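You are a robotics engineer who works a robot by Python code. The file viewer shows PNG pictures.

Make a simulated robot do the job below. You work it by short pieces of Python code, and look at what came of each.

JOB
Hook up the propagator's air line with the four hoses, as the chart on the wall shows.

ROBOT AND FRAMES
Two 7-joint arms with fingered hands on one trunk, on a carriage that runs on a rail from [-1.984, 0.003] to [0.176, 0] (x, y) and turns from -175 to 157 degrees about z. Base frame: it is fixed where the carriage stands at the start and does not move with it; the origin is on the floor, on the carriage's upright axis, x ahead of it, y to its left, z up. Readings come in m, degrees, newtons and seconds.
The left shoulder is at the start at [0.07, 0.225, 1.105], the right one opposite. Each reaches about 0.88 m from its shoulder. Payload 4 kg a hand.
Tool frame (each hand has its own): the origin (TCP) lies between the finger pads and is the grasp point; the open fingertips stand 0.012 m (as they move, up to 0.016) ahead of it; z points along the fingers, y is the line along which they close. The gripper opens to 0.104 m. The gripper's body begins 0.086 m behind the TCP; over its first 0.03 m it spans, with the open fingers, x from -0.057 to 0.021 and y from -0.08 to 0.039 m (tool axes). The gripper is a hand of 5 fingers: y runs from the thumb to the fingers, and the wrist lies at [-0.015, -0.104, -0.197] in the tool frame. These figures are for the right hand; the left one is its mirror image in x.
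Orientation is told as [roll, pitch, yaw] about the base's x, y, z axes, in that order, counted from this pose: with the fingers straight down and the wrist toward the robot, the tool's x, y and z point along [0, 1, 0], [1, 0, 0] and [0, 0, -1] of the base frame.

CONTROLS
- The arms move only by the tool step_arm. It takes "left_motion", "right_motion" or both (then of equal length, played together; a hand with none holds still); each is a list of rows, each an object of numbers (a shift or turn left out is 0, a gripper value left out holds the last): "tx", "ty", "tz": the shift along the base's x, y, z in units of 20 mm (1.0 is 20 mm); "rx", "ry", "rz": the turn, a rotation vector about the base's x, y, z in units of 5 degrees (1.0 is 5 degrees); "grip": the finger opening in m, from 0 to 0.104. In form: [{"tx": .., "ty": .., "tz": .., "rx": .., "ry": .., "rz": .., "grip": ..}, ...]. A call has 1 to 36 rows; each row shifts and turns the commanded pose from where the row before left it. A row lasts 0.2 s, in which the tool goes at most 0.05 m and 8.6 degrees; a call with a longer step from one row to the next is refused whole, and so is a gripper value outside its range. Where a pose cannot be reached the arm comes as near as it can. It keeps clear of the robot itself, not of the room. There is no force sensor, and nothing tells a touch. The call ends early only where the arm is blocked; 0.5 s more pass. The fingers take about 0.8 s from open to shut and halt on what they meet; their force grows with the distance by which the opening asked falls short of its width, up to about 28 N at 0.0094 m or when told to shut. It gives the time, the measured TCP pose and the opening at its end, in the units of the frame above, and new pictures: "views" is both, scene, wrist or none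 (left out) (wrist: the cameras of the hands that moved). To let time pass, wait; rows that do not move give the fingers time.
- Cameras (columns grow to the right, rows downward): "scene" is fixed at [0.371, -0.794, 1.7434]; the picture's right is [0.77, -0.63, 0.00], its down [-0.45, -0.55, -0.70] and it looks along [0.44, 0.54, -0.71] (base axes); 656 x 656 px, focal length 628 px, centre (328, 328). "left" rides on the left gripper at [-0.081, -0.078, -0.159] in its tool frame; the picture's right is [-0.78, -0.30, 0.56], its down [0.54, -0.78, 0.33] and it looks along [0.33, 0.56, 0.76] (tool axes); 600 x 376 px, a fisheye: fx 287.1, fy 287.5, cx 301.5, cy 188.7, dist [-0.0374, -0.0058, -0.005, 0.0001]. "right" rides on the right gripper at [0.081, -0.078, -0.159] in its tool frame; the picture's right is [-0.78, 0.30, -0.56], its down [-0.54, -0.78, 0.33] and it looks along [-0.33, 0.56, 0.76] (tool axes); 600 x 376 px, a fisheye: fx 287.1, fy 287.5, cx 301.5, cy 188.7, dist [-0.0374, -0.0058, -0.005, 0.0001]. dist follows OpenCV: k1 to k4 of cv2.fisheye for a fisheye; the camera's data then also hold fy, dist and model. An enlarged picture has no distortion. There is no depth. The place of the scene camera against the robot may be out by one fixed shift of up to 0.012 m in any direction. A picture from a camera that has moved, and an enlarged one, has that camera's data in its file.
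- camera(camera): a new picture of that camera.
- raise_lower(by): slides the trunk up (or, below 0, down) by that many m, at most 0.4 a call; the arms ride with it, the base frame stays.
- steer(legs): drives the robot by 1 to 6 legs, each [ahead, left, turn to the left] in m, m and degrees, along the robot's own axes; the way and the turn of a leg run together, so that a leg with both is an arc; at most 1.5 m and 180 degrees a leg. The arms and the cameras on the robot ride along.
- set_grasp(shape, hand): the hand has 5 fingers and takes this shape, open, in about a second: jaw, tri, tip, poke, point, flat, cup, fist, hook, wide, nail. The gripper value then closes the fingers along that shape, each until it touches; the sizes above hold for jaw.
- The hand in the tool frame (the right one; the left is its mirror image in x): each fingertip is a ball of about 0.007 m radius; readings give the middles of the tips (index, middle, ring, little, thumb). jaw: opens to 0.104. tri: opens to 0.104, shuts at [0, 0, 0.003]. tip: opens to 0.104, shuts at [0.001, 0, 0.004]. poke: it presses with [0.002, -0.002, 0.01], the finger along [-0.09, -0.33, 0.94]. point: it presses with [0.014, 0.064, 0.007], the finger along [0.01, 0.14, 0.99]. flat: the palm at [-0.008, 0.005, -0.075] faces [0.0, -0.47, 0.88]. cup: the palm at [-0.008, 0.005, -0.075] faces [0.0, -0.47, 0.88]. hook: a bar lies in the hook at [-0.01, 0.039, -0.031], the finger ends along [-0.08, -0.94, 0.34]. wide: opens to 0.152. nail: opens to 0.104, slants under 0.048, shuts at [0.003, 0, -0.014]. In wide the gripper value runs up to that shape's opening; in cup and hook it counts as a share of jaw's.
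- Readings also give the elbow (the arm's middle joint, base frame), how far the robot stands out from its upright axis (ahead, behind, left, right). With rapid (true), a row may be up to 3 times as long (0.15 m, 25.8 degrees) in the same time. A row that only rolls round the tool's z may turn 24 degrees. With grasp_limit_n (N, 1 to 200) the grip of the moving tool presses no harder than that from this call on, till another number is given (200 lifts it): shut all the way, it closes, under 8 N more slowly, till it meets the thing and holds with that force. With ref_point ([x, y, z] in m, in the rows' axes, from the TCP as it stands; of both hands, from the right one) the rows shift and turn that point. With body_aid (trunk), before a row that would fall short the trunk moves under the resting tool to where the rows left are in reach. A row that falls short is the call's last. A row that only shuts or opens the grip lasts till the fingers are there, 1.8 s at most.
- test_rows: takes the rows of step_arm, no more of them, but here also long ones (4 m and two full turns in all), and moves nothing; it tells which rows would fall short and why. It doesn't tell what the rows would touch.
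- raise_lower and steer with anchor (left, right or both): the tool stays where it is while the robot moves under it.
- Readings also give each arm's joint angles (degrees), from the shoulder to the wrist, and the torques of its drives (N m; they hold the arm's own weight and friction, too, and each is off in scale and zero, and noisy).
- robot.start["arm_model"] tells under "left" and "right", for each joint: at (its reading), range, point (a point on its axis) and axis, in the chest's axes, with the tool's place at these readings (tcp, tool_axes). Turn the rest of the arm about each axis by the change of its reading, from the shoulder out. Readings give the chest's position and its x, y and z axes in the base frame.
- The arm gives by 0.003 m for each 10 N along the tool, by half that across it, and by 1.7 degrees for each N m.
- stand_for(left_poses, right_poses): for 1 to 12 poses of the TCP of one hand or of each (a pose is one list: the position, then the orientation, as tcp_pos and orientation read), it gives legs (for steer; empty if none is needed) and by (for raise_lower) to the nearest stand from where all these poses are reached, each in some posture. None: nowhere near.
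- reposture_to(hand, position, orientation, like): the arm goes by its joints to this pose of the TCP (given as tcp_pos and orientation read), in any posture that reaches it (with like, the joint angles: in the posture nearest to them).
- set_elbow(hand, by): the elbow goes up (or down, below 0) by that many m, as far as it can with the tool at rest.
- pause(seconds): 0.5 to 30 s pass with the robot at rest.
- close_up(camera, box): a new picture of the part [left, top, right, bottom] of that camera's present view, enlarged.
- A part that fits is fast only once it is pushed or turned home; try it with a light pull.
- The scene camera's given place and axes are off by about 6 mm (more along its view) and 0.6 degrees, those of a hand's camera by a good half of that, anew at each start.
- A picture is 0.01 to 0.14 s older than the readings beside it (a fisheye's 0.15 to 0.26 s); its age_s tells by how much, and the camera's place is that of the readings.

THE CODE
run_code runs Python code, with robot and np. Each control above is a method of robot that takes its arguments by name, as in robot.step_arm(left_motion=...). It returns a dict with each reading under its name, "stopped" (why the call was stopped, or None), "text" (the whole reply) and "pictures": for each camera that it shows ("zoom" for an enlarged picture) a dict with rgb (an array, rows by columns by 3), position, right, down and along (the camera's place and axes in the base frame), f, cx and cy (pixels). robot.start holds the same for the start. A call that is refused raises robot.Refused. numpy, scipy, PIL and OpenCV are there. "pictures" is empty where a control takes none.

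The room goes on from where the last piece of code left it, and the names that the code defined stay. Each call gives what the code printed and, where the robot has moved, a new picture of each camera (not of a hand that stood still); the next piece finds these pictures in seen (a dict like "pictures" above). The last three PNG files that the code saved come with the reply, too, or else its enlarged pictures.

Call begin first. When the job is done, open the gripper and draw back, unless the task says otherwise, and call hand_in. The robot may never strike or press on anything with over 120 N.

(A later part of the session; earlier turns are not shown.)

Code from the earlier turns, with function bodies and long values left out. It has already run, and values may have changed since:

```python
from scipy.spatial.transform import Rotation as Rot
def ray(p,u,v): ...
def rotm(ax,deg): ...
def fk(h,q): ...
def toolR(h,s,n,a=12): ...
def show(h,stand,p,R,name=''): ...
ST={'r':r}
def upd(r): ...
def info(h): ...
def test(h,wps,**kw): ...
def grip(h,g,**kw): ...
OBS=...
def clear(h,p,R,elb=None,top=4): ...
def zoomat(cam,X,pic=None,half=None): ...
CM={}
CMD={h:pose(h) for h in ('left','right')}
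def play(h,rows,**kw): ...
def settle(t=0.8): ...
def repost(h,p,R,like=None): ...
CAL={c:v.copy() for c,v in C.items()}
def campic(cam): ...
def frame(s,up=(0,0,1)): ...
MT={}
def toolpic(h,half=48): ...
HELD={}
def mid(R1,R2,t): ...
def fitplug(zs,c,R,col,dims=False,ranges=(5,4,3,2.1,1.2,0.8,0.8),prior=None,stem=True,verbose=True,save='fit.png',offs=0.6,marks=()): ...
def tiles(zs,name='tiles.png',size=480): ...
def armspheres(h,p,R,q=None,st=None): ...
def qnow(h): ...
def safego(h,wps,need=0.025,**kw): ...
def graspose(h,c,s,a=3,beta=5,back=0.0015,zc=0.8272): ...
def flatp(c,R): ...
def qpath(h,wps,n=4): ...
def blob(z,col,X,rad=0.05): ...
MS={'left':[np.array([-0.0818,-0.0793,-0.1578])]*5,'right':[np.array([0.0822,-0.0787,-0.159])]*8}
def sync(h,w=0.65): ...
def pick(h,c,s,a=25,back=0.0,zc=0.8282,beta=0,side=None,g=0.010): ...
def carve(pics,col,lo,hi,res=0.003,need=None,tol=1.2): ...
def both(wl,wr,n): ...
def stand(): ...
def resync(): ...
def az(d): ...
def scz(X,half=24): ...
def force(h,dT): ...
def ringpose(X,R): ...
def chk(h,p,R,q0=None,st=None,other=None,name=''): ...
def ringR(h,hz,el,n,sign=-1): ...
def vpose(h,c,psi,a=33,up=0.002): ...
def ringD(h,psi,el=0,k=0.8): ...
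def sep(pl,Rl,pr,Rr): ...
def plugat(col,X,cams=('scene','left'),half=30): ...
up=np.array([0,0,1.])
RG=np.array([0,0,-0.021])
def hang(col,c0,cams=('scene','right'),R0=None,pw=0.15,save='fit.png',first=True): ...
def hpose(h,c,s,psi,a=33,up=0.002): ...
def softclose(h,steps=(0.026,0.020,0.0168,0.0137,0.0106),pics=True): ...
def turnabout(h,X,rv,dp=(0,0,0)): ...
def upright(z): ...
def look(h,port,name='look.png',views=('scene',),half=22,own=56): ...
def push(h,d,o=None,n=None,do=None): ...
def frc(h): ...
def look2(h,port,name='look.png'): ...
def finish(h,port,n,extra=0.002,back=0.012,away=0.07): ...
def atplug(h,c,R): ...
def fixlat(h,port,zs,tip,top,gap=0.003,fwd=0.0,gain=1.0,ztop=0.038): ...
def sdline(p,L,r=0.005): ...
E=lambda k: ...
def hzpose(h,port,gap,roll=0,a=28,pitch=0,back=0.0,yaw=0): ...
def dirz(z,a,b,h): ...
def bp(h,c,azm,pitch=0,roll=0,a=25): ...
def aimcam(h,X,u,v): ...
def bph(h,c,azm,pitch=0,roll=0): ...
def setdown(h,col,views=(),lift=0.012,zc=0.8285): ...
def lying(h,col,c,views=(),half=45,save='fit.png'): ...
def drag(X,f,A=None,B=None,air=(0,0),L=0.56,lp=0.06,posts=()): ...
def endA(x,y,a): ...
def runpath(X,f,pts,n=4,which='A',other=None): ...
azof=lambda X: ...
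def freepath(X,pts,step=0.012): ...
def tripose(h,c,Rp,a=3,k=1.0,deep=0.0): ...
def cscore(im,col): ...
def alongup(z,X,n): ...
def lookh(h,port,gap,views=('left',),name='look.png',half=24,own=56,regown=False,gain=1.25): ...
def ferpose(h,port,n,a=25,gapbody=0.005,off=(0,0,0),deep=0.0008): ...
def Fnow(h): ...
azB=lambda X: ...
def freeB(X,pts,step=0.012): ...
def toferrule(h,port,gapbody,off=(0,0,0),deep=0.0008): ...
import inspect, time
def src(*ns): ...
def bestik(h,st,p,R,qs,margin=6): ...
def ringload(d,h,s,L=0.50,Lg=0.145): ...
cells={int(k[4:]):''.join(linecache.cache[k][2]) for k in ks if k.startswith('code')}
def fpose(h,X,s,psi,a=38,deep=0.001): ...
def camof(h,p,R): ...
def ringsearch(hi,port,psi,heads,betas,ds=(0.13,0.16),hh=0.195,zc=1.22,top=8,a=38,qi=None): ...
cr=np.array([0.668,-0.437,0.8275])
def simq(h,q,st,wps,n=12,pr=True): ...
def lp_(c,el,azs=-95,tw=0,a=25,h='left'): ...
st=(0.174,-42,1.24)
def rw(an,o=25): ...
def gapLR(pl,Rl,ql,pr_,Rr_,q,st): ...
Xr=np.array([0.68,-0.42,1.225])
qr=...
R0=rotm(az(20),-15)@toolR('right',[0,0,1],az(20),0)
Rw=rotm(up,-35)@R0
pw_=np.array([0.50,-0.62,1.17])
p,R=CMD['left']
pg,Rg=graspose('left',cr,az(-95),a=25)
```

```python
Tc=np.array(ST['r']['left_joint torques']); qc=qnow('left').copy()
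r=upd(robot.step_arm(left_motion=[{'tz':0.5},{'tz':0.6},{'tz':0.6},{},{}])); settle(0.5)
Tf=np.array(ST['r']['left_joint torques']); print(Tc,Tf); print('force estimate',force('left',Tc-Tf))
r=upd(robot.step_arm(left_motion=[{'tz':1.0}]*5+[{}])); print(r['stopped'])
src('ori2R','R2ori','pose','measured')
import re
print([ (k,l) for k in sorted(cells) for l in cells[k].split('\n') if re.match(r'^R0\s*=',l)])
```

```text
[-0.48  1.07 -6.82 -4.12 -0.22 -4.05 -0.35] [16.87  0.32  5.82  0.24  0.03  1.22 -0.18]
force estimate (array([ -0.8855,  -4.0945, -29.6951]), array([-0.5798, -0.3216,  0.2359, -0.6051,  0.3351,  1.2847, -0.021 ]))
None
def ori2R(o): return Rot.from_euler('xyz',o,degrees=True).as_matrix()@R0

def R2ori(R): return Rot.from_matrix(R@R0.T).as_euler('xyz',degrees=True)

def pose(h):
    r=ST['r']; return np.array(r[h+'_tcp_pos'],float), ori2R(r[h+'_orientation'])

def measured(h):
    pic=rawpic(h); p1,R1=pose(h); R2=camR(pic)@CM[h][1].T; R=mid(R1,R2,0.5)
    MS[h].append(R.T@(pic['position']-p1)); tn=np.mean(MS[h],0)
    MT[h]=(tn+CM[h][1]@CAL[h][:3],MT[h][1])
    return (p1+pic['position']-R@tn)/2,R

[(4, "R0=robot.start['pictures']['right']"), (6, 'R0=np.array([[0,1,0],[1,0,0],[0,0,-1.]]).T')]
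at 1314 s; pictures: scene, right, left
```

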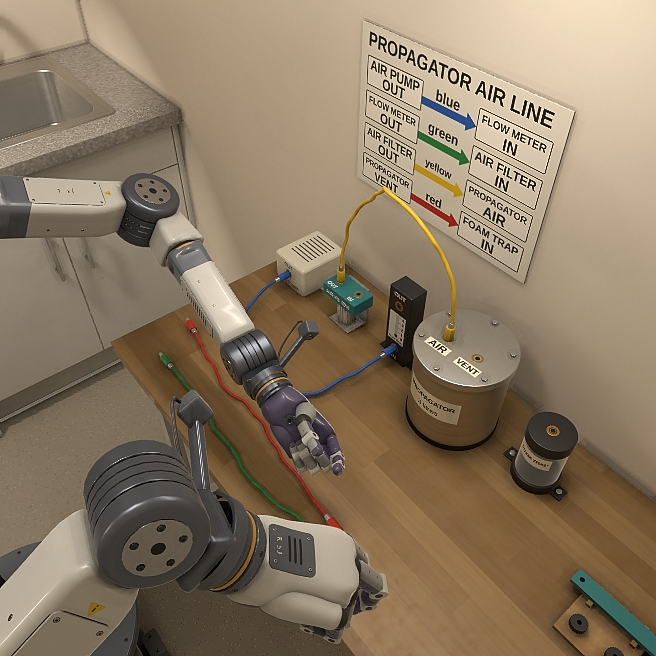

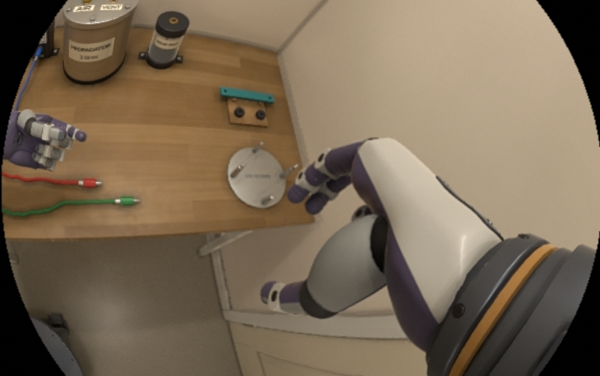

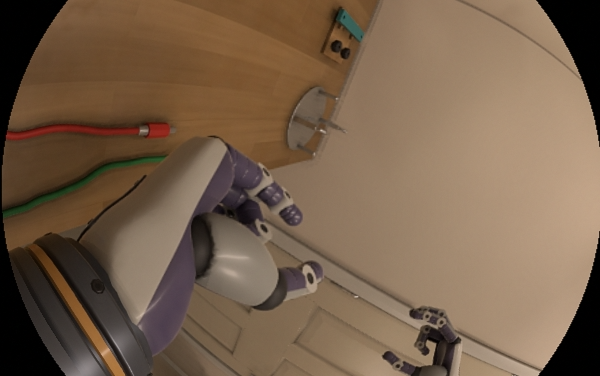

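```python
_RZERO=np.array([[0,1,0],[1,0,0],[0,0,-1.]]).T; R0=_RZERO.copy()
def ori2R(o): return Rot.from_euler('xyz',o,degrees=True).as_matrix()@_RZERO
def R2ori(R): return Rot.from_matrix(R@_RZERO.T).as_euler('xyz',degrees=True)
for h_ in ('left','right'):
    a_=np.array(MS[h_]); md=np.median(a_,0); bad=np.linalg.norm(a_-md,axis=1)>0.005; print(h_,len(a_),np.where(bad)[0],np.round(md,4))
    MS[h_][:]=[v for v,b_ in zip(MS[h_],bad) if not b_]
    MT[h_]=(np.mean(MS[h_],0)+CM[h_][1]@CAL[h_][:3],MT[h_][1])
import dis,types
def gl(code):
    s={i.argval for i in dis.get_instructions(code) if i.opname=='LOAD_GLOBAL'}
    for k in code.co_consts:
        if isinstance(k,types.CodeType): s|=gl(k)
    return s
used={}
fs=[(n,v) for n,v in list(globals().items()) if inspect.isfunction(v) and v.__code__.co_filename.startswith('code')]+[('OBS.'+k,v) for k,v in OBS.items()]
for n,v in fs:
    for g in gl(v.__code__):
        if g in globals() and not inspect.isfunction(globals()[g]) and not inspect.ismodule(globals()[g]): used.setdefault(g,[]).append(n)
for g,v in sorted(used.items()): print(g,v[:5])
resync()
```

```text
left 60 [57 58 59] [-0.0813 -0.0784 -0.1583]
right 77 [75 76] [ 0.0817 -0.0787 -0.159 ]
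A ['freeB']
AM ['fk', 'ik', 'sols', 'observer', 'ringsearch']
CAL ['BA', 'fix', 'measured']
CM ['fakecam', 'campose', 'observer', 'measured', 'aimcam']
CMD ['plan', 'play', 'dev', 'repost', 'observer']
ConvexHull ['samples', 'fitplug']
DIM ['fitplug']
HELD ['inhand', 'plugpose', 'pick', 'held', 'aim']
HS ['clear', 'armspheres']
Lb ['freeB']
MS ['measured']
MT ['toolpic', 'observer', 'measured', 'owncam', 'aimcam']
NRM ['survey', 'views', 'plugpose', 'circ', 'aim']
OB ['survey', 'BA']
OBS ['clear', 'views', 'observer', 'pathclear', 'ringsearch']
P ['survey', 'views', 'BA', 'plugpose', 'circ']
PIN ['graspose', 'nomheld', 'hzpose', 'bp', 'setdown']
PINF ['fpose']
PINL ['vpose', 'hpose']
PINT ['tripose']
QS ['ringsearch']
RG ['ringsearch', 'rw']
RING ['ringpose']
Rot ['ori2R', 'R2ori', 'ik', 'plan', 'play']
Rt ['wheel']
SC ['scz']
ST ['upd', 'pose', 'stand', 'info', 'survey']
Slerp ['mid']
T0 ['frc', 'Fnow']
TIPD ['inhand', 'plugpose', 'fromscene', 'zpt', 'held']
TZ ['OBS.table']
Xr ['wheel', 'rw']
YL ['OBS.yellow']
_RZERO ['ori2R', 'R2ori']
axw ['wheel']
cams ['BA']
cb_ ['sv']
f ['freepath', 'freeB']
names ['BA']
rng ['sols', 'views', 'observer']
robot ['zoom', 'play', 'test', 'settle', 'repost']
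up ['bp', 'bph', 'setdown', 'ringsearch', 'lp_']
left [0.6673, -0.4355, 1.0092] [-128.1, 51.6, -55.1] open 0.0263 q [64.5, 37.2, -92.5, 85.3, 67.6, 9.6, 152.9] elb [0.6942, 0.0913, 1.1191] chest [0.1733, 0.0008, 1.2411] -42.4
right [0.5003, -0.6199, 1.1689] [-0.1, -0.1, -35.0] open 0.0585 q [79.4, 40.6, -50.9, 87.6, 59.4, -89.3, 28.4] elb [0.1323, -0.5484, 1.2033] chest [0.1733, 0.0008, 1.2411] -42.4
stand [  0.173 -42.26    1.241] [0.1743, -0.0017, -42.4]
at 1314 s; pictures: scene
```

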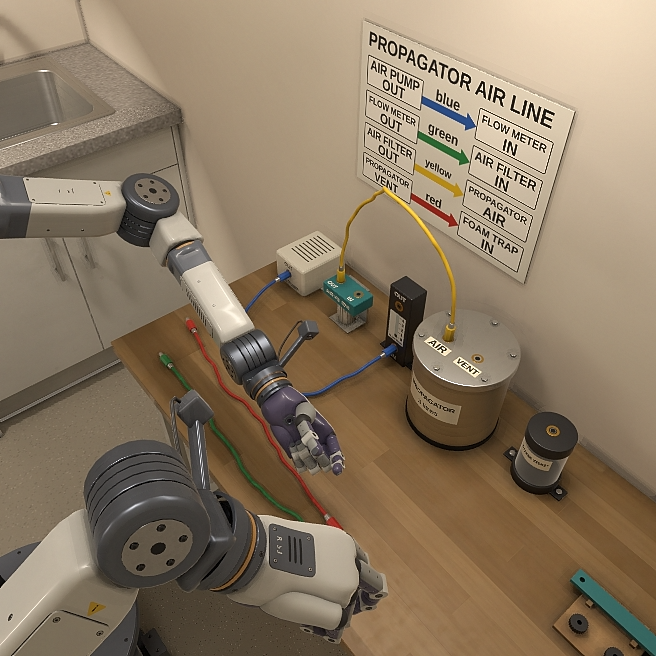

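```python
def sane(h):
    st=stand(); x,Rx,_,_=fk(h,qnow(h)); Q=rotm([0,0,1],st[1]); p=Q@x+[st[0],0,st[2]]; R=Q@Rx
    dp=np.linalg.norm(p-CMD[h][0]); da=np.degrees(Rot.from_matrix(R@CMD[h][1].T).magnitude())
    assert dp<0.025 and da<5, ('pose mismatch',h,dp,da)
    return round(float(dp),4),round(float(da),1)
_safego=safego
def safego(h,wps,need=0.025,**kw):
    sane(h); return _safego(h,wps,need=need,**kw)
print(sane('left'),sane('right'))
Rhs=rotm(az(20),-15)@toolR('right',[0,0,1],az(20),0)
Rw=rotm(up,-30)@Rhs; pw_=np.array([0.47,-0.62,1.13])
qpath('right',[(pw_,Rw)]); assert safego('right',[(pw_,Rw)],vs=0.03,vr=7); settle(0.5); info('right'); print(sane('right'))
pg,Rg=graspose('left',cr,az(-95),a=25)
wps=[(pg+[0,0,0.16],Rg)]; qpath('left',wps); assert safego('left',wps,vs=0.03,vr=7); settle(0.5); info('left'); print(sane('left'))
```

```text
(0.0008, 0.1) (0.0018, 0.1)
  q [ 10.  22.  -4. 116. -16. -29. 113.] e 0.0000
path ((0.308, 'pip4', 'table'), 0.246, 0.0) reach
right [0.4697, -0.6212, 1.1311] [90.1, -15.1, -99.8] open 0.0589 q [9.8, 19.9, -2.8, 116.0, -12.2, -28.5, 108.0] elb [0.052, -0.3487, 0.9296] chest [0.1747, 0.0004, 1.2449] -42.4
(0.0034, 0.3)
  q [ 69.  18. -78.  91.  23. -87. 114.] e 0.0000
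path ((0.113, 'kn4', 'table'), 0.153, 0.0001) reach
left [0.667, -0.4341, 0.9909] [-25.0, -4.9, -5.2] open 0.0263 q [86.1, 18.0, -99.7, 91.2, 37.1, -78.3, 128.6] elb [0.6768, -0.0368, 1.2142] chest [0.1743, 0.0003, 1.2417] -42.4
(0.0023, 0.3)
at 1323 s; pictures: scene, right, left
```

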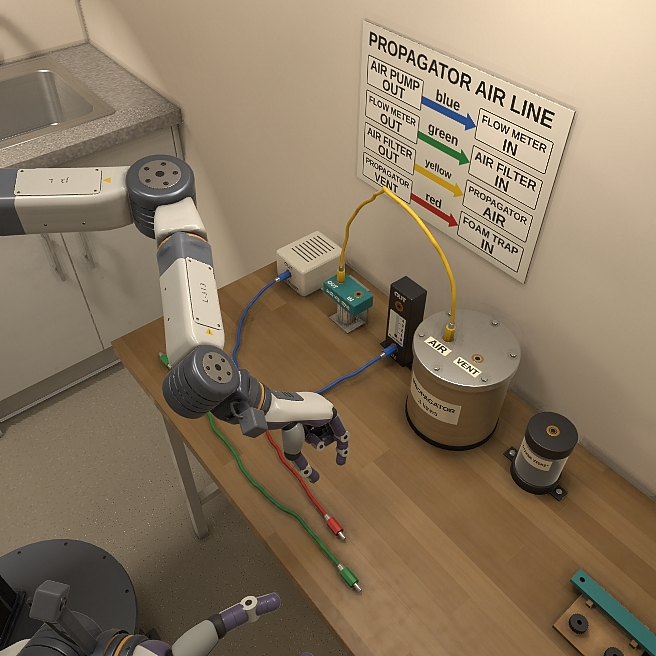

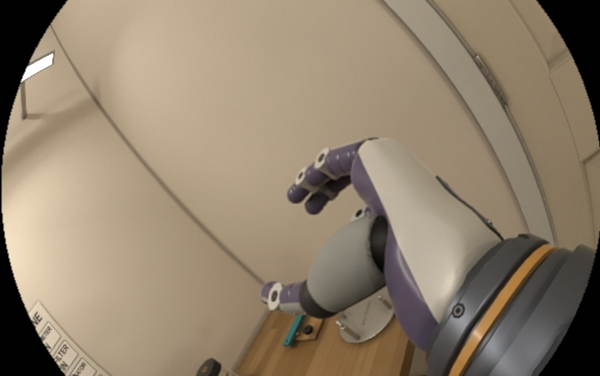

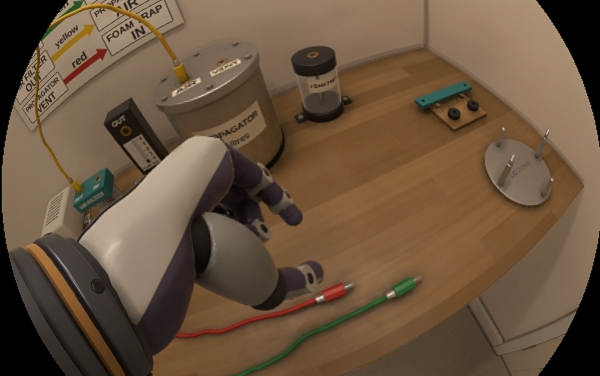

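```python
sync('left')
zz=zoomat('scene',cr,half=30); c_,R_=blob(zz,'r',cr,rad=0.035); print(c_,R_[:,0])
if R_[1,0]>0: R_=frame(-R_[:,0])
zs=[zoomat('left',c_,half=28),zoomat('scene',c_,half=22)]
cR,RR,_=fitplug(zs,c_,R_,'r',prior=flatp,save='fit.png'); print(cR,np.degrees(np.arctan2(RR[1,0],RR[0,0])))
```

```text
left sync [-1.  -0.4  0.8] [-0.02  0.18 -0.18]
[ 0.6737 -0.445   0.8275] [-0.1045 -0.9945  0.    ]
plug r c [ 0.6731 -0.4464  0.8275] s [-0.0634 -0.9979  0.0098] up [-0.1298  0.018   0.9914] n 217 med 0.10 off [[-0.2, 0.7], [0.9, -0.0]] 
[ 0.6731 -0.4464  0.8275] -93.63442485166726
at 1323 s; pictures: fit.png
```

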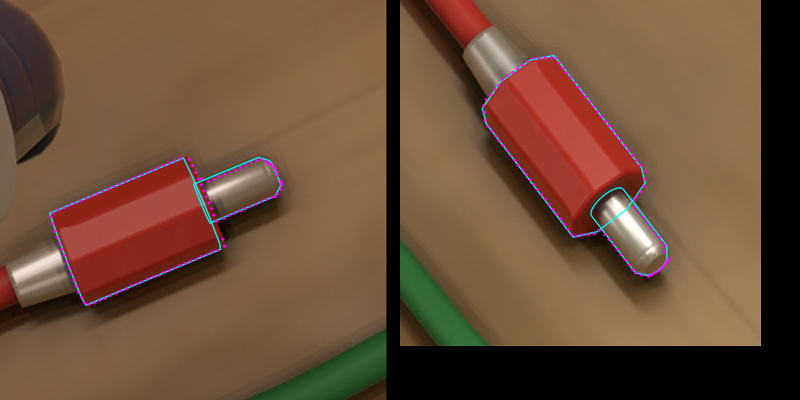

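```python
pg,Rg=graspose('left',cR,RR[:,0],a=25,beta=0,back=0)
grip('left',0.028); assert safego('left',[(pg+[0,0,0.04],Rg)],vs=0.02); settle(0.7); sync('left')
zs=[zoomat('left',cR,half=30),zoomat('scene',cR,half=22)]
cR,RR,_=fitplug(zs,cR,RR,'r',prior=flatp,save='fit.png')
pg,Rg=pick('left',cR,RR[:,0],a=25,back=0.001); info('left')
```

```text
path ((0.035, 'tcp', 'table'), 0.147, 0.0001) reach
left sync [ 0.  -0.   0.8] [ 0.13  0.09 -0.13]
plug r c [ 0.6734 -0.4465  0.8273] s [-0.054  -0.9984 -0.0156] up [-0.1475 -0.0075  0.989 ] n 193 med 0.11 off [[0.0, 0.6], [0.5, -0.2]] 
left sync [ 0.1 -0.1  0.1] [ 0.12  0.09 -0.17]
left dev [ 0.3 -0.2  0.6] [-0.13  0.05  0.01]
left dev [0.4 0.9 0.8] [ 0.   -0.03  0.09]
[-0.0005, 0.0112, 0.002] [0.008, -0.003, -0.0584] [-0.0011, -0.0125, 0.0021] 0.016
left [0.6741, -0.4438, 0.8322] [-25.0, 0.0, -3.0] open 0.016 q [70.8, 12.0, -103.9, 72.4, 28.5, -64.4, 133.6] elb [0.6479, -0.055, 1.127] chest [0.1746, 0.0002, 1.2434] -42.4
at 1334 s; pictures: scene, left, fit.png, tiles.png
```

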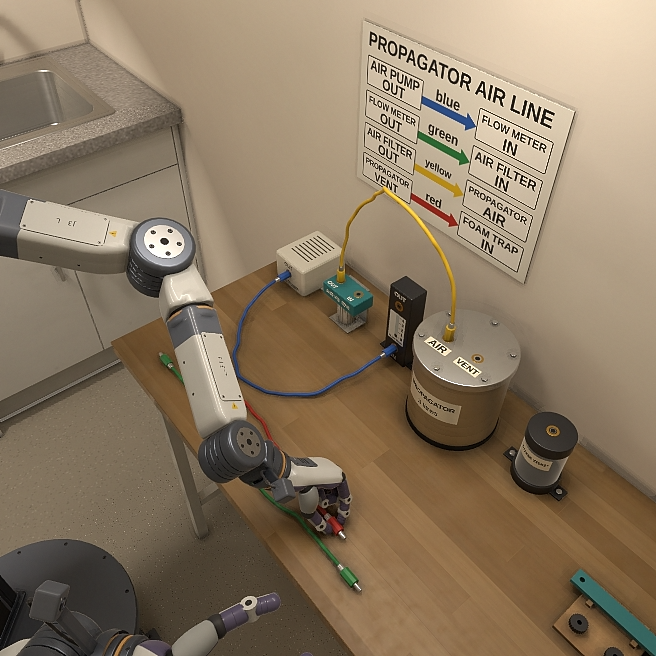

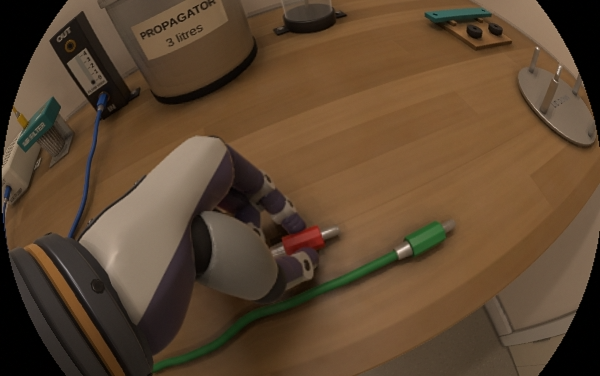

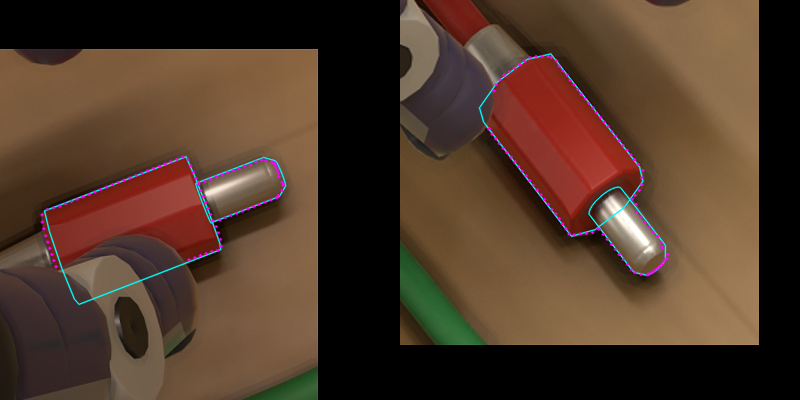

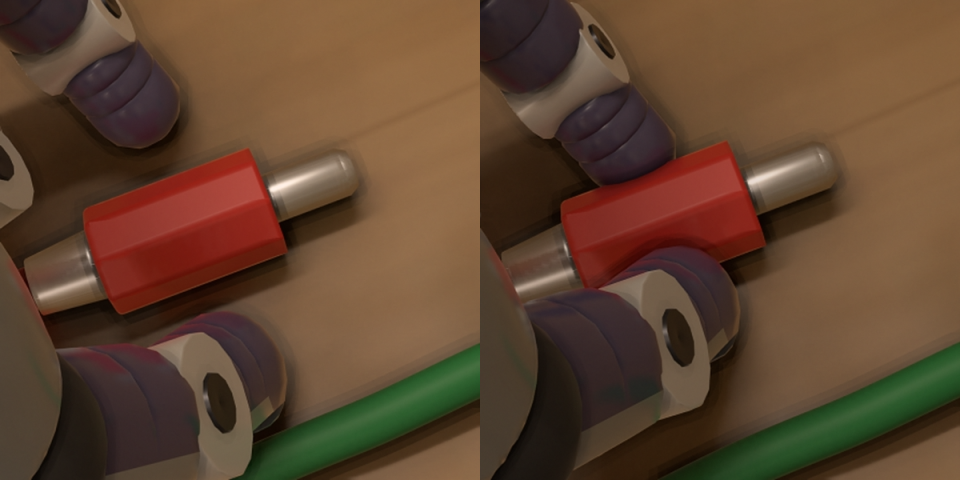

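```python
def lp2(c,el,azs=-93.5,tw=0,h='left'):
    s=az(azs)*np.cos(np.radians(el))+up*np.sin(np.radians(el)); n=az(azs)*np.sin(np.radians(el))-up*np.cos(np.radians(el)); n=rotm(s,tw)@n
    R=toolR(h,s,n,25); return np.array(c,float)-R@HELD[h][0],R
w1=[lp2((0.674,-0.444,0.84),7),lp2((0.674,-0.44,0.87),19),lp2((0.676,-0.425,0.94),38)]
w2=[lp2((0.68,-0.375,1.08),55),lp2((0.68,-0.345,1.22),68,tw=5)]
w3=[lp2((0.68,-0.35,1.36),83,tw=10),lp2((0.68,-0.42,1.48),90,tw=15)]
print(test('left',w1+w2+w3)['text'][:600]); qpath('left',w1+w2+w3)
assert safego('left',w1,vs=0.010,vr=3.5,need=-0.01); z1=toolpic('left'); info('left')
tiles([z1,scz((0.68,-0.33,0.9),110)],size=600)
```

```text
every row is in reach
left fingertips at the last pose, as now bent (base frame): [[0.692, -0.415, 1.48], [0.667, -0.368, 1.446], [0.665, -0.369, 1.428], [0.664, -0.37, 1.415], [0.667, -0.419, 1.48]]
  q [ 51.  16. -73.  78.   7. -67. 119.] e 0.0000
  q [ 36.  16. -55.  86.  -5. -60. 114.] e 0.0000
  q [ 23.  14. -37.  98. -12. -47. 111.] e 0.0000
  q [ 17.  13. -23. 116.  -3. -47. 105.] e 0.0000
  q [ 23.   6. -17. 126.  -5. -54. 105.] e 0.0000
  q [ 38.  -2. -18. 124. -17. -59. 116.] e 0.0000
  q [ 61.  -8. -24. 103. -30. -62. 131.] e 0.0000
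path ((-0.002, 'tcp', 'table'), 0.176, 0.0001) reach
left [0.6765, -0.4206, 0.9425] [-63.1, -0.3, -3.1] open 0.0129 q [51.0, 30.7, -78.2, 97.4, -11.6, -54.8, 153.7] elb [0.6585, 0.0769, 1.0563] chest [0.1748, -0.0, 1.2436] -42.4
at 1338 s; pictures: scene, left, tiles.png
```

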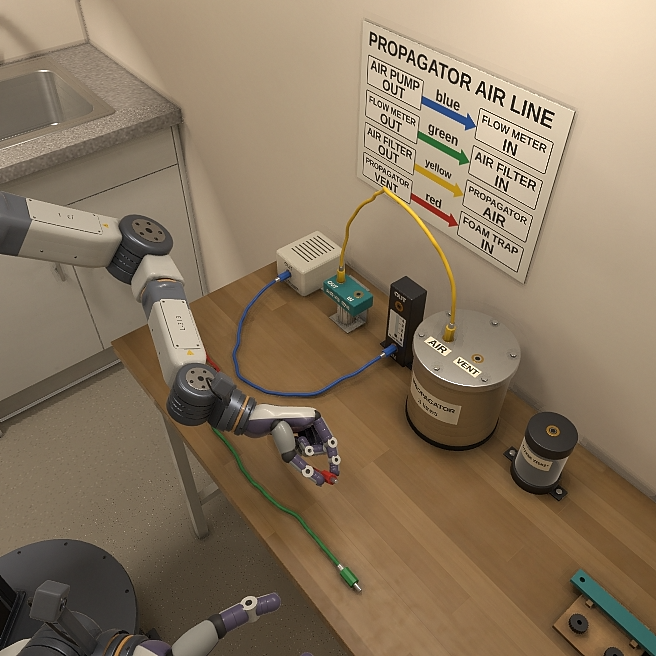

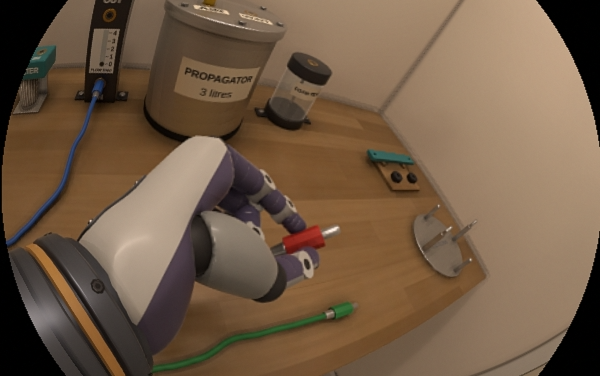

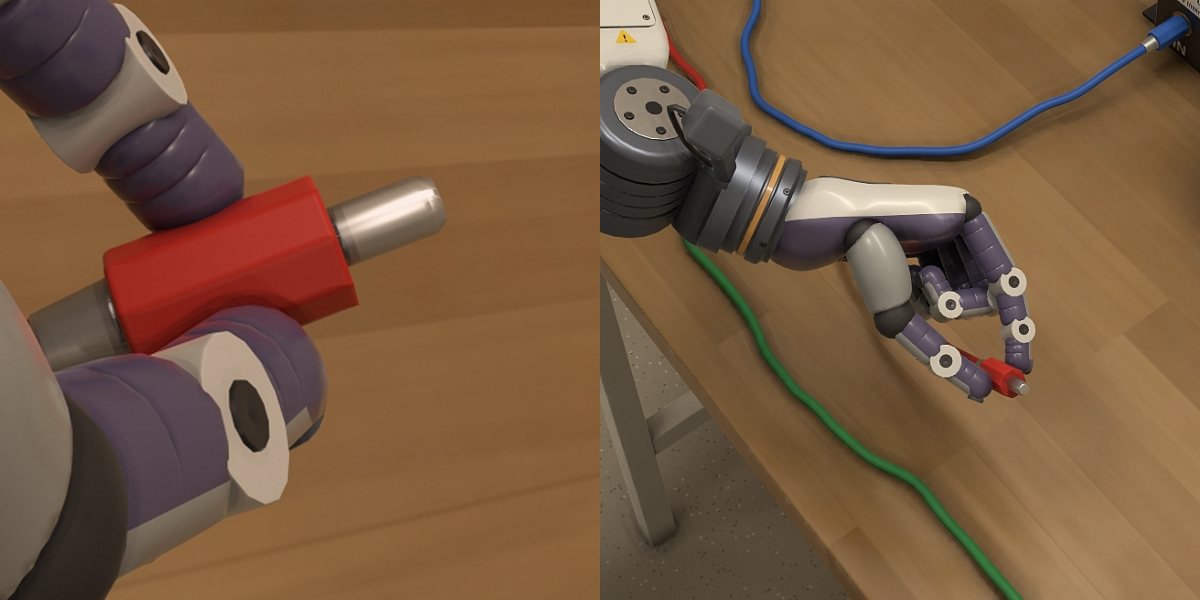

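```python
assert safego('left',w2,vs=0.02,vr=4); z1=toolpic('left'); info('left'); s1=campic('scene')
assert safego('left',w3,vs=0.016,vr=4); settle(1.5); z2=toolpic('left'); info('left')
tiles([z1,z2,s1],size=520)
```

```text
path ((0.072, 'fore0.0', 'table'), 0.276, 0.0002) reach
left [0.6794, -0.3388, 1.2198] [-93.1, -1.9, 1.4] open 0.0137 q [42.0, 36.9, -45.4, 126.6, -13.3, -60.8, 149.5] elb [0.653, 0.1253, 1.0449] chest [0.1747, 0.0002, 1.2439] -42.4
path ((0.098, 'fore0.0', 'table'), 0.27, 0.0001) reach
left [0.6798, -0.415, 1.4772] [-114.8, -0.1, 11.7] open 0.0114 q [71.4, 8.9, -41.2, 103.1, -22.3, -71.6, 150.8] elb [0.6458, -0.0729, 1.1494] chest [0.1739, 0.0009, 1.244] -42.4
at 1349 s; pictures: scene, left, tiles.png
```

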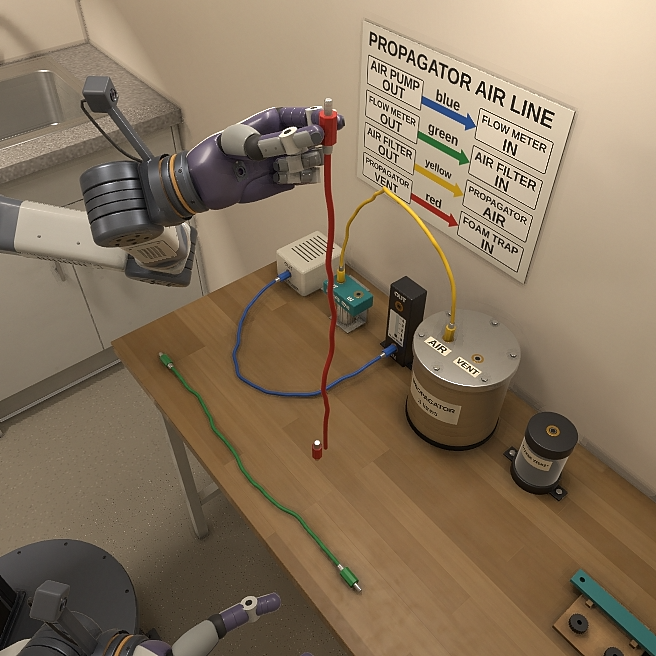

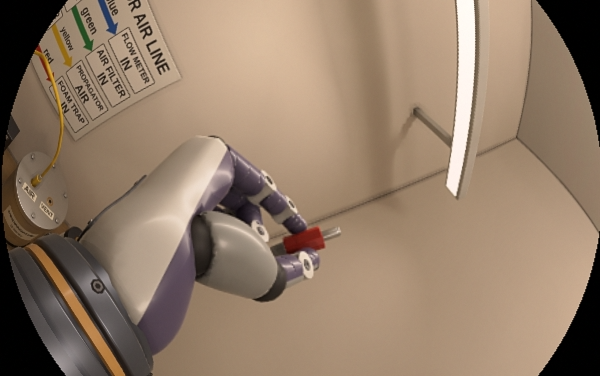

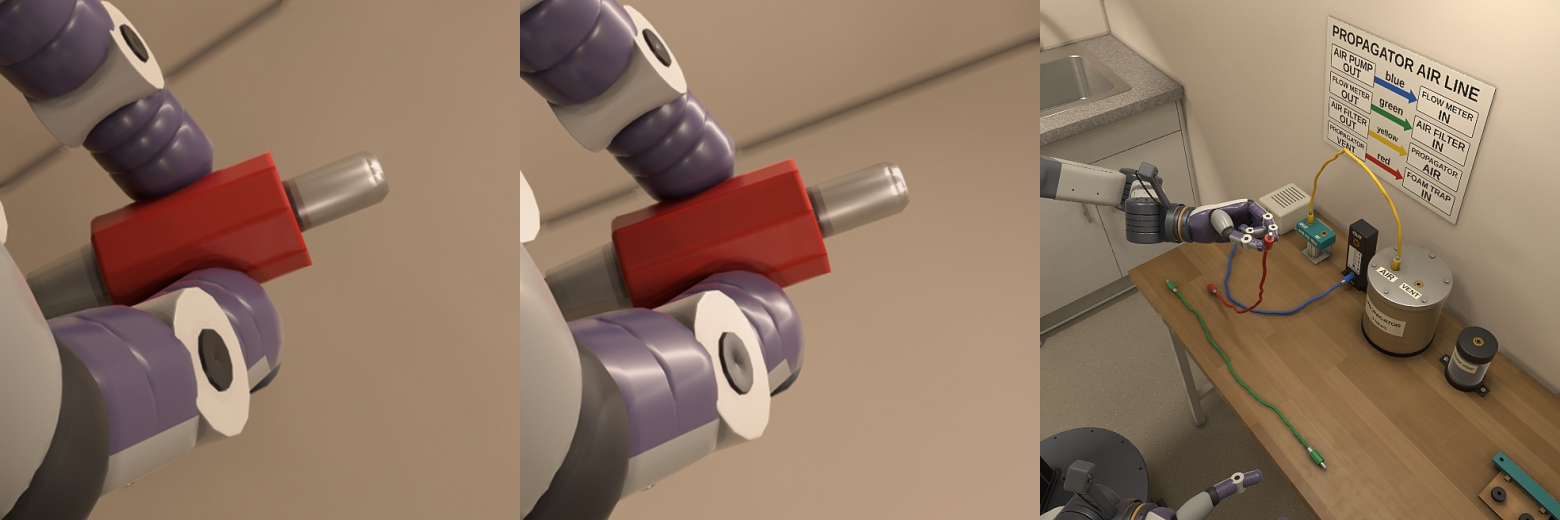

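```python
Xr=np.array([0.68,-0.42,1.21])
pre=Xr-Rhs@RG-Rhs[:,2]*0.11
qpath('right',[(pre,Rhs)]); assert safego('right',[(pre,Rhs)],vs=0.02); settle(2.0); sync('right'); info('right')
a_=scz((0.68,-0.42,0.96),45); settle(0.5); b_=scz((0.68,-0.42,0.96),45)
tiles([a_,b_],size=500)
```

```text
q [ 28.  19. -23. 117.  13. -35.  95.] e 0.0000
path ((0.309, 'pip4', 'table'), 0.142, 0.0) reach
right sync [-0.7 -0.8  1.2] [ 0.2  -0.18  0.25]
right [0.5948, -0.4523, 1.2109] [90.2, -14.9, -69.9] open 0.0589 q [31.0, 24.9, -27.9, 117.1, 8.1, -33.5, 107.0] elb [0.112, -0.4324, 0.9843] chest [0.1737, -0.0, 1.2434] -42.4
at 1358 s; pictures: scene, right, tiles.png
```

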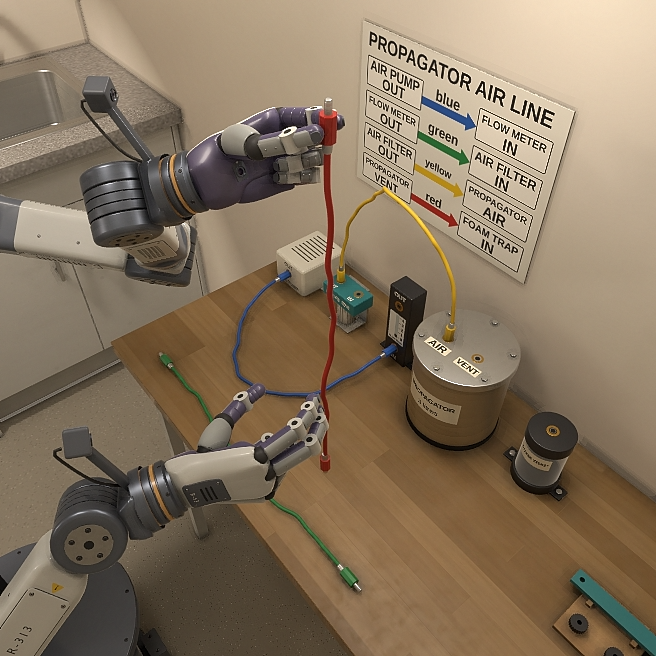

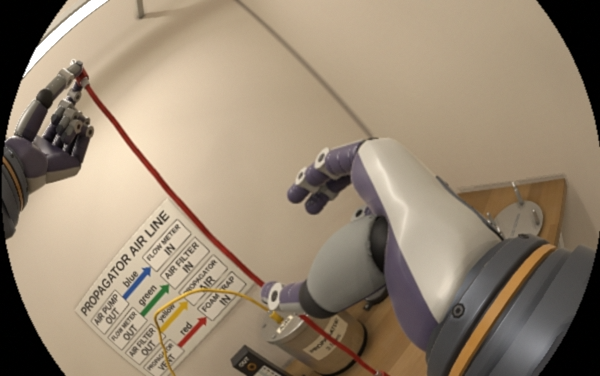

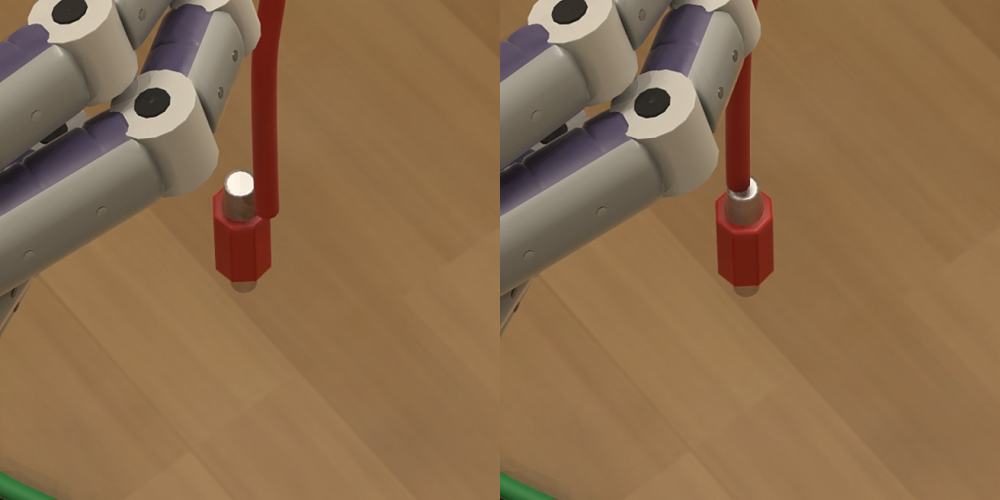

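```python
pics=[campic('scene'),campic('right')]
V=carve(pics,'r',(0.62,-0.48,1.10),(0.74,-0.36,1.40),res=0.003,tol=0.8)
for z_ in (1.12,1.16,1.2,1.24,1.28,1.32,1.36):
    m_=np.abs(V[:,2]-z_)<0.008
    if m_.any(): print(z_,np.round(V[m_].mean(0),4),np.round(V[m_].std(0),4))
r_=ray(pics[0],325.5,463); t_=((np.array([0.68,-0.42])-r_[0][:2])@r_[1][:2])/(r_[1][:2]@r_[1][:2]); print('low plug',r_[0]+r_[1]*t_)
print(ST['r']['right_fingertips'])
```

```text
1.12 [ 0.68   -0.417   1.1172] [0.0021 0.     0.0025]
1.2 [ 0.6941 -0.4158  1.2008] [0.0024 0.0015 0.0054]
1.24 [ 0.6952 -0.4156  1.2407] [0.0022 0.0015 0.004 ]
1.28 [ 0.6887 -0.417   1.28  ] [0.0021 0.     0.0042]
1.32 [ 0.6862 -0.417   1.3206] [0.0022 0.     0.0049]
1.36 [ 0.6875 -0.417   1.361 ] [0.0015 0.     0.0042]
low plug [ 0.6783 -0.4187  0.9687]
[[0.0084, 0.037, 0.0035], [-0.0091, 0.037, 0.0043], [-0.0245, -0.0066, -0.0549], [-0.0369, -0.008, -0.0614], [0.0003, -0.0385, 0.0035]]
at 1359 s; pictures: none, as the robot has not moved
```

```python
Xr=np.array([0.693,-0.416,1.203]); pR_=Xr-Rhs@np.array([0,0,-0.022])
assert safego('right',[(pR_-Rhs[:,2]*0.05,Rhs),(pR_,Rhs)],vs=0.012); settle(0.6)
z1=toolpic('right',70)
play('right',[{'grip':0.03},{},{'grip':0.012},{},{'grip':0.0},{},{}]); settle(0.8); print(ST['r']['right_fingertips'],ST['r']['right_opening'])
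tiles([z1,toolpic('right',70),scz(Xr,50)],size=500)
```

```text
path ((0.246, 'tcp', 'yellow'), 0.069, 0.0) reach
[[0.0095, 0.0029, 0.004], [-0.0095, -0.0015, 0.0025], [-0.0248, -0.0052, -0.0652], [-0.037, -0.0049, -0.0703], [0.001, 0.0001, 0.0009]] 0.0
at 1367 s; pictures: scene, right, tiles.png
```

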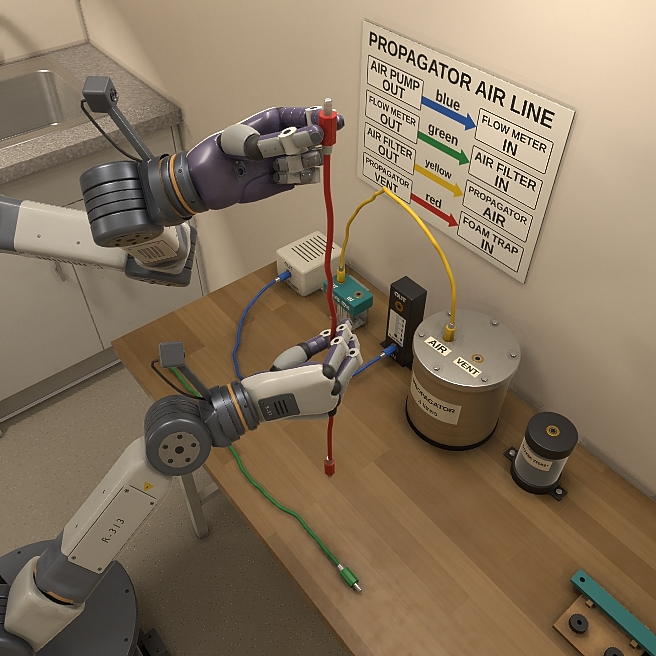

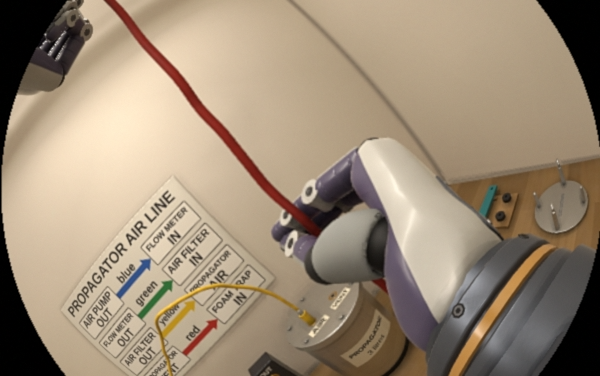

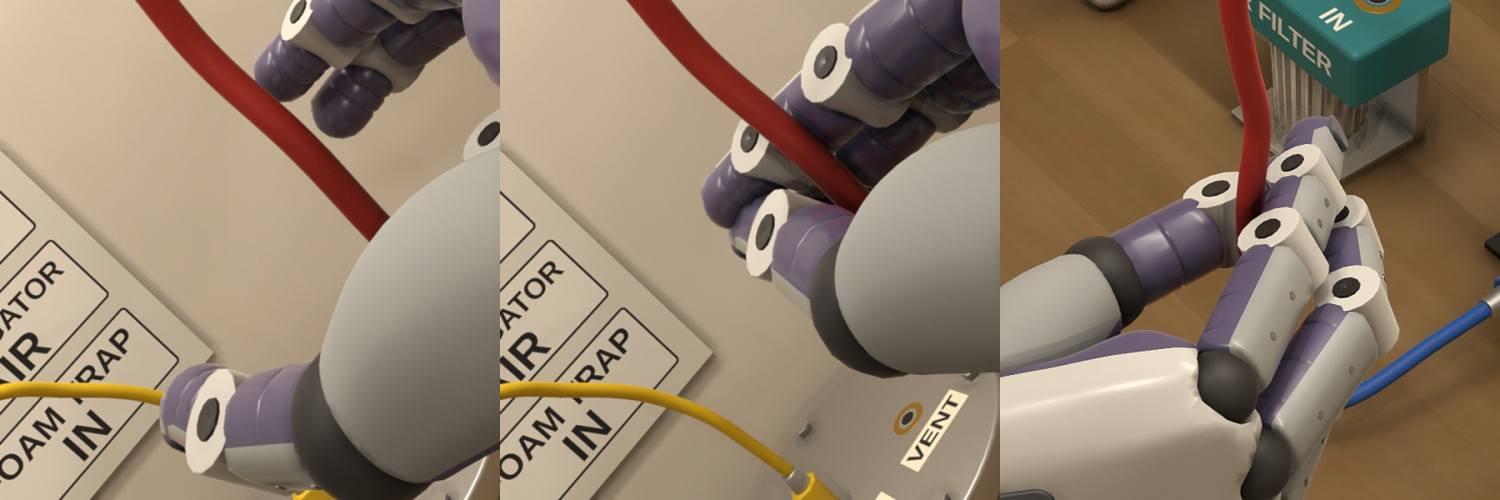

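```python
Rt=CMD['left'][1].copy(); cH=HELD['left'][0]
def wheel2(an,r,rot,aw=-42,tw=0):
    ax_=az(aw); R=rotm(ax_,-rot)@rotm(up,tw)@Rt; return Xr+rotm(ax_,-an)@np.array([0,0,r])-R@cH,R
Rd=ringD('right',-22,0,1.0)
wl=[wheel2(25,0.272,22),wheel2(55,0.262,45),wheel2(88,0.245,62)]
wr=[(Xr-R_@RG,R_) for R_ in (mid(Rhs,Rd,0.35),mid(Rhs,Rd,0.7),Rd)]
print(test('left',wl)['text'][:500]); qpath('left',wl); qpath('right',wr)
for a_,b_ in zip(wl,wr): print(sep(*a_,*b_),clear('left',*a_)[0],round(OBS['yellow'](a_[0]),3))
```

```text
left hand would fall short: row 20, 21 (row 20: the arm would meet the robot's body; short by 0.019 m and 2.0 degrees; another posture of the arm reaches the last pose; with body_aid the robot looks for a place from which the rows are in reach)
left fingertips at the last pose, as now bent (base frame): [[0.868, -0.233, 1.203], [0.817, -0.218, 1.174], [0.805, -0.229, 1.167], [0.796, -0.237, 1.162], [0.849, -0.23, 1.221]]
  q [ 52.  -7. -10. 110. -27. -58. 140.] e 0.0000
  q [ 39. -14.   5. 115. -23. -49. 148.] e 0.0001
  q [ 25. -22.  15. 112. -19. -32. 156.] e 0.0091
  q [ 48.  14. -42. 101.   1. -41.  88.] e 0.0000
  q [ 59.  18. -53. 101.   5. -52.  72.] e 0.0000
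  q [ 69.  19. -62. 101.   7. -60.  57.] e 0.0000
(0.072, np.float64(0.0), array([ 52.,  -6., -11., 110., -27., -58., 141.]), array([ 49.,  14., -43., 101.,   1., -41.,  89.])) (0.247, 'kn4', 'yellow') 0.319
(0.078, np.float64(0.0001), array([ 39., -13.,   5., 115., -23., -49., 149.]), array([ 61.,  20., -56., 101.,   5., -51.,  75.])) (0.154, 'pip1', 'yellow') 0.203
(0.09, np.float64(0.0009), array([ 24., -21.,  13., 112., -21., -33., 160.]), array([ 71.,  20., -64., 101.,   8., -60.,  60.])) (0.102, 'pip1', 'yellow') 0.114
at 1368 s; pictures: scene
```

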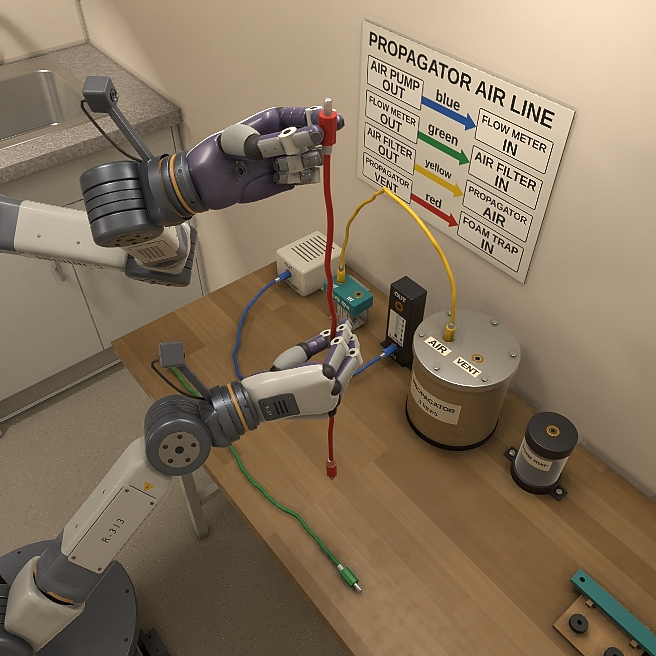

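```python
wl=[wheel2(25,0.272,20),wheel2(55,0.262,38),wheel2(88,0.24,50)]
print(test('left',wl)['text'][:200])
ok=both(wl,wr,[9,10,11]); print(ok); settle(1.0); info('left'); info('right')
tiles([scz((0.76,-0.35,1.15),130),toolpic('left',70)],size=700)
```

```text
every row is in reach
left fingertips at the last pose, as now bent (base frame): [[0.865, -0.236, 1.204], [0.818, -0.216, 1.171], [0.808, -0.226, 1.161], [0.799, -0.232, 1.154], [0.844, -0.235, 1.22]
True
left [0.8506, -0.2348, 1.2103] [-150.7, 38.3, -0.9] open 0.0116 q [20.8, -5.2, 2.5, 111.5, -29.6, -33.6, 173.2] elb [0.4598, 0.0025, 0.9357] chest [0.1737, -0.0, 1.2434] -42.4
right [0.7077, -0.4222, 1.1899] [0.2, -45.1, -22.0] open 0.0 q [70.0, 19.9, -63.5, 100.8, 7.7, -59.8, 59.3] elb [0.2382, -0.4935, 1.1432] chest [0.1737, -0.0, 1.2434] -42.4
at 1376 s; pictures: scene, right, left, tiles.png
```

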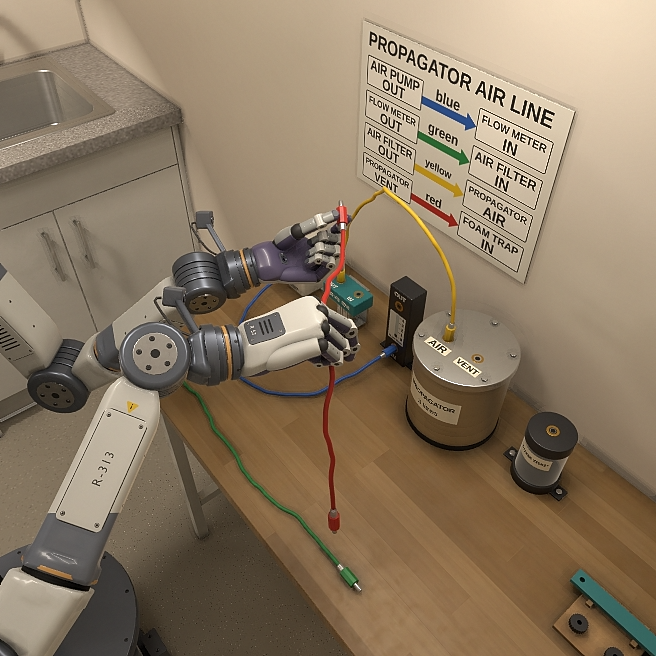

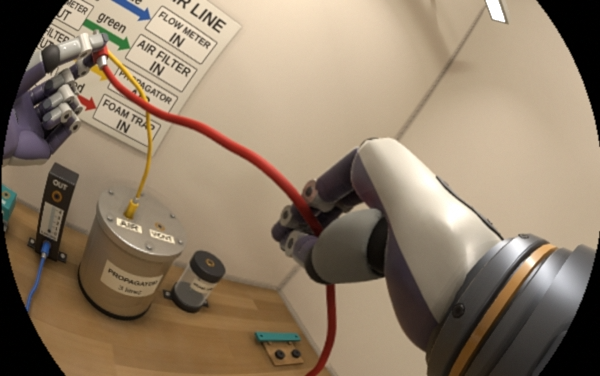

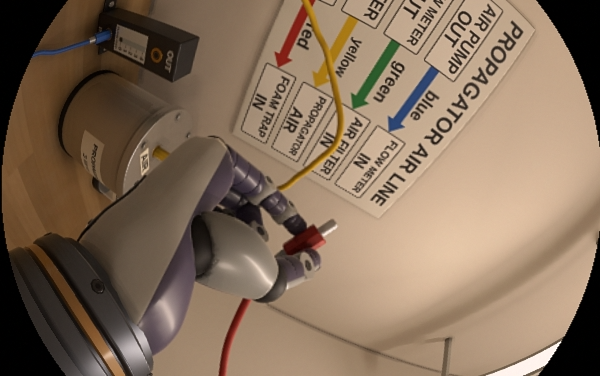

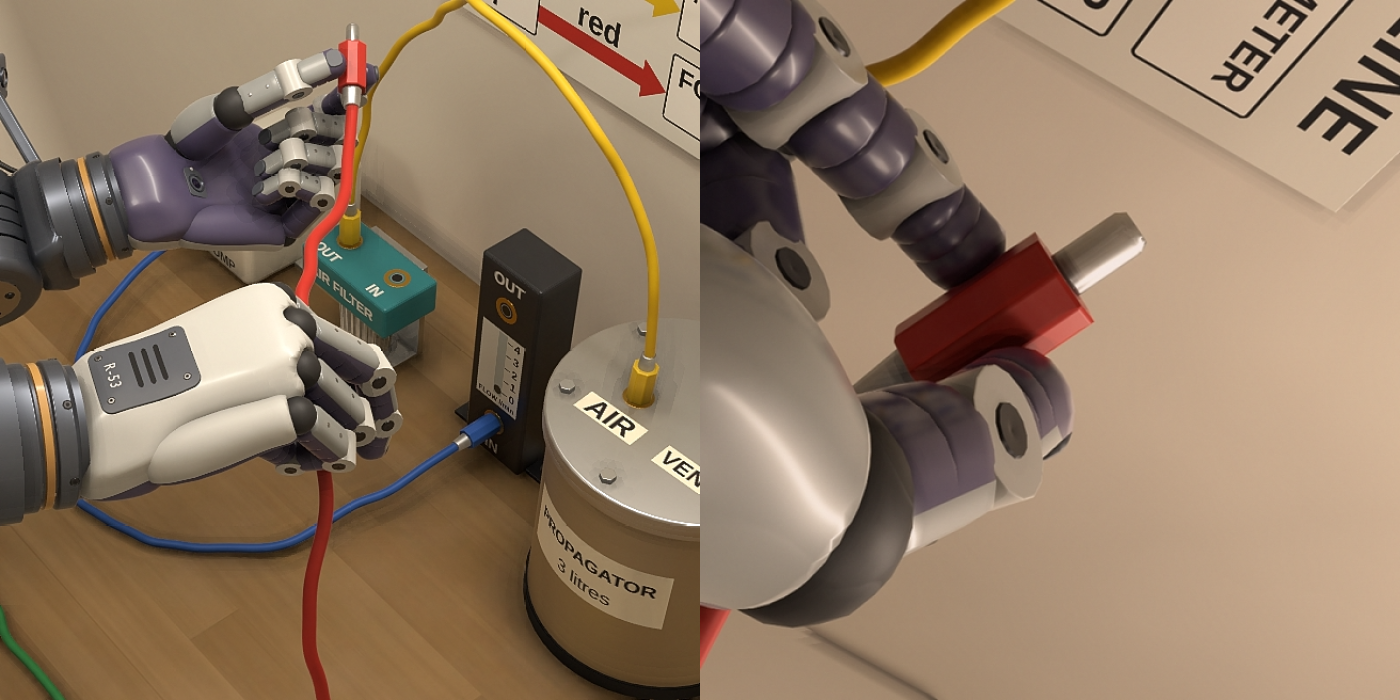

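```python
p,R=CMD['left']; w_=[(p+[-0.01,-0.012,-0.07],rotm(az(-42),6)@R)]
print(test('left',w_)['text'][:100]); safego('left',w_,vs=0.015)
play('left',[{'grip':0.02},{},{'grip':0.04},{},{}]); settle(0.6)
p,R=CMD['left']; assert safego('left',[(p+[-0.03,0.07,-0.01],rotm(az(-42),10)@R),(p+[-0.04,0.14,0.0],rotm(az(-42),25)@R)],vs=0.015); settle(2.0); info('left')
```

```text
left hand would fall short: row 4 (row 4: the arm would meet the robot's body; short by 0.011 m and 
path ((0.101, 'pip1', 'yellow'), 0.112, 0.0001) left hand would fall short: row 4 (row 4: the arm would meet the robot's body; short by 0.011 m and 1.0 degrees; another posture of the arm reaches the last pose; with body_aid the robot looks for a place from which the rows are in reach)
left fingertips at the last pose, as now bent (base frame): [[0.856, -0.247, 1.134], [0.811, -0.224, 1.1], [0.801, -0.233, 1.088], [0.793, -0.239, 1.08], [0.833, -0.248, 1.149]]
NOT MOVED
path ((0.103, 'pip1', 'yellow'), 0.114, 0.0001) reach
left [0.8136, -0.0936, 1.2073] [-130.5, 20.2, 8.9] open 0.0392 q [-1.6, 15.8, 15.0, 130.1, -3.1, -26.3, 150.6] elb [0.4487, 0.1812, 0.9168] chest [0.1737, -0.0, 1.2438] -42.4
at 1388 s; pictures: scene, left
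```

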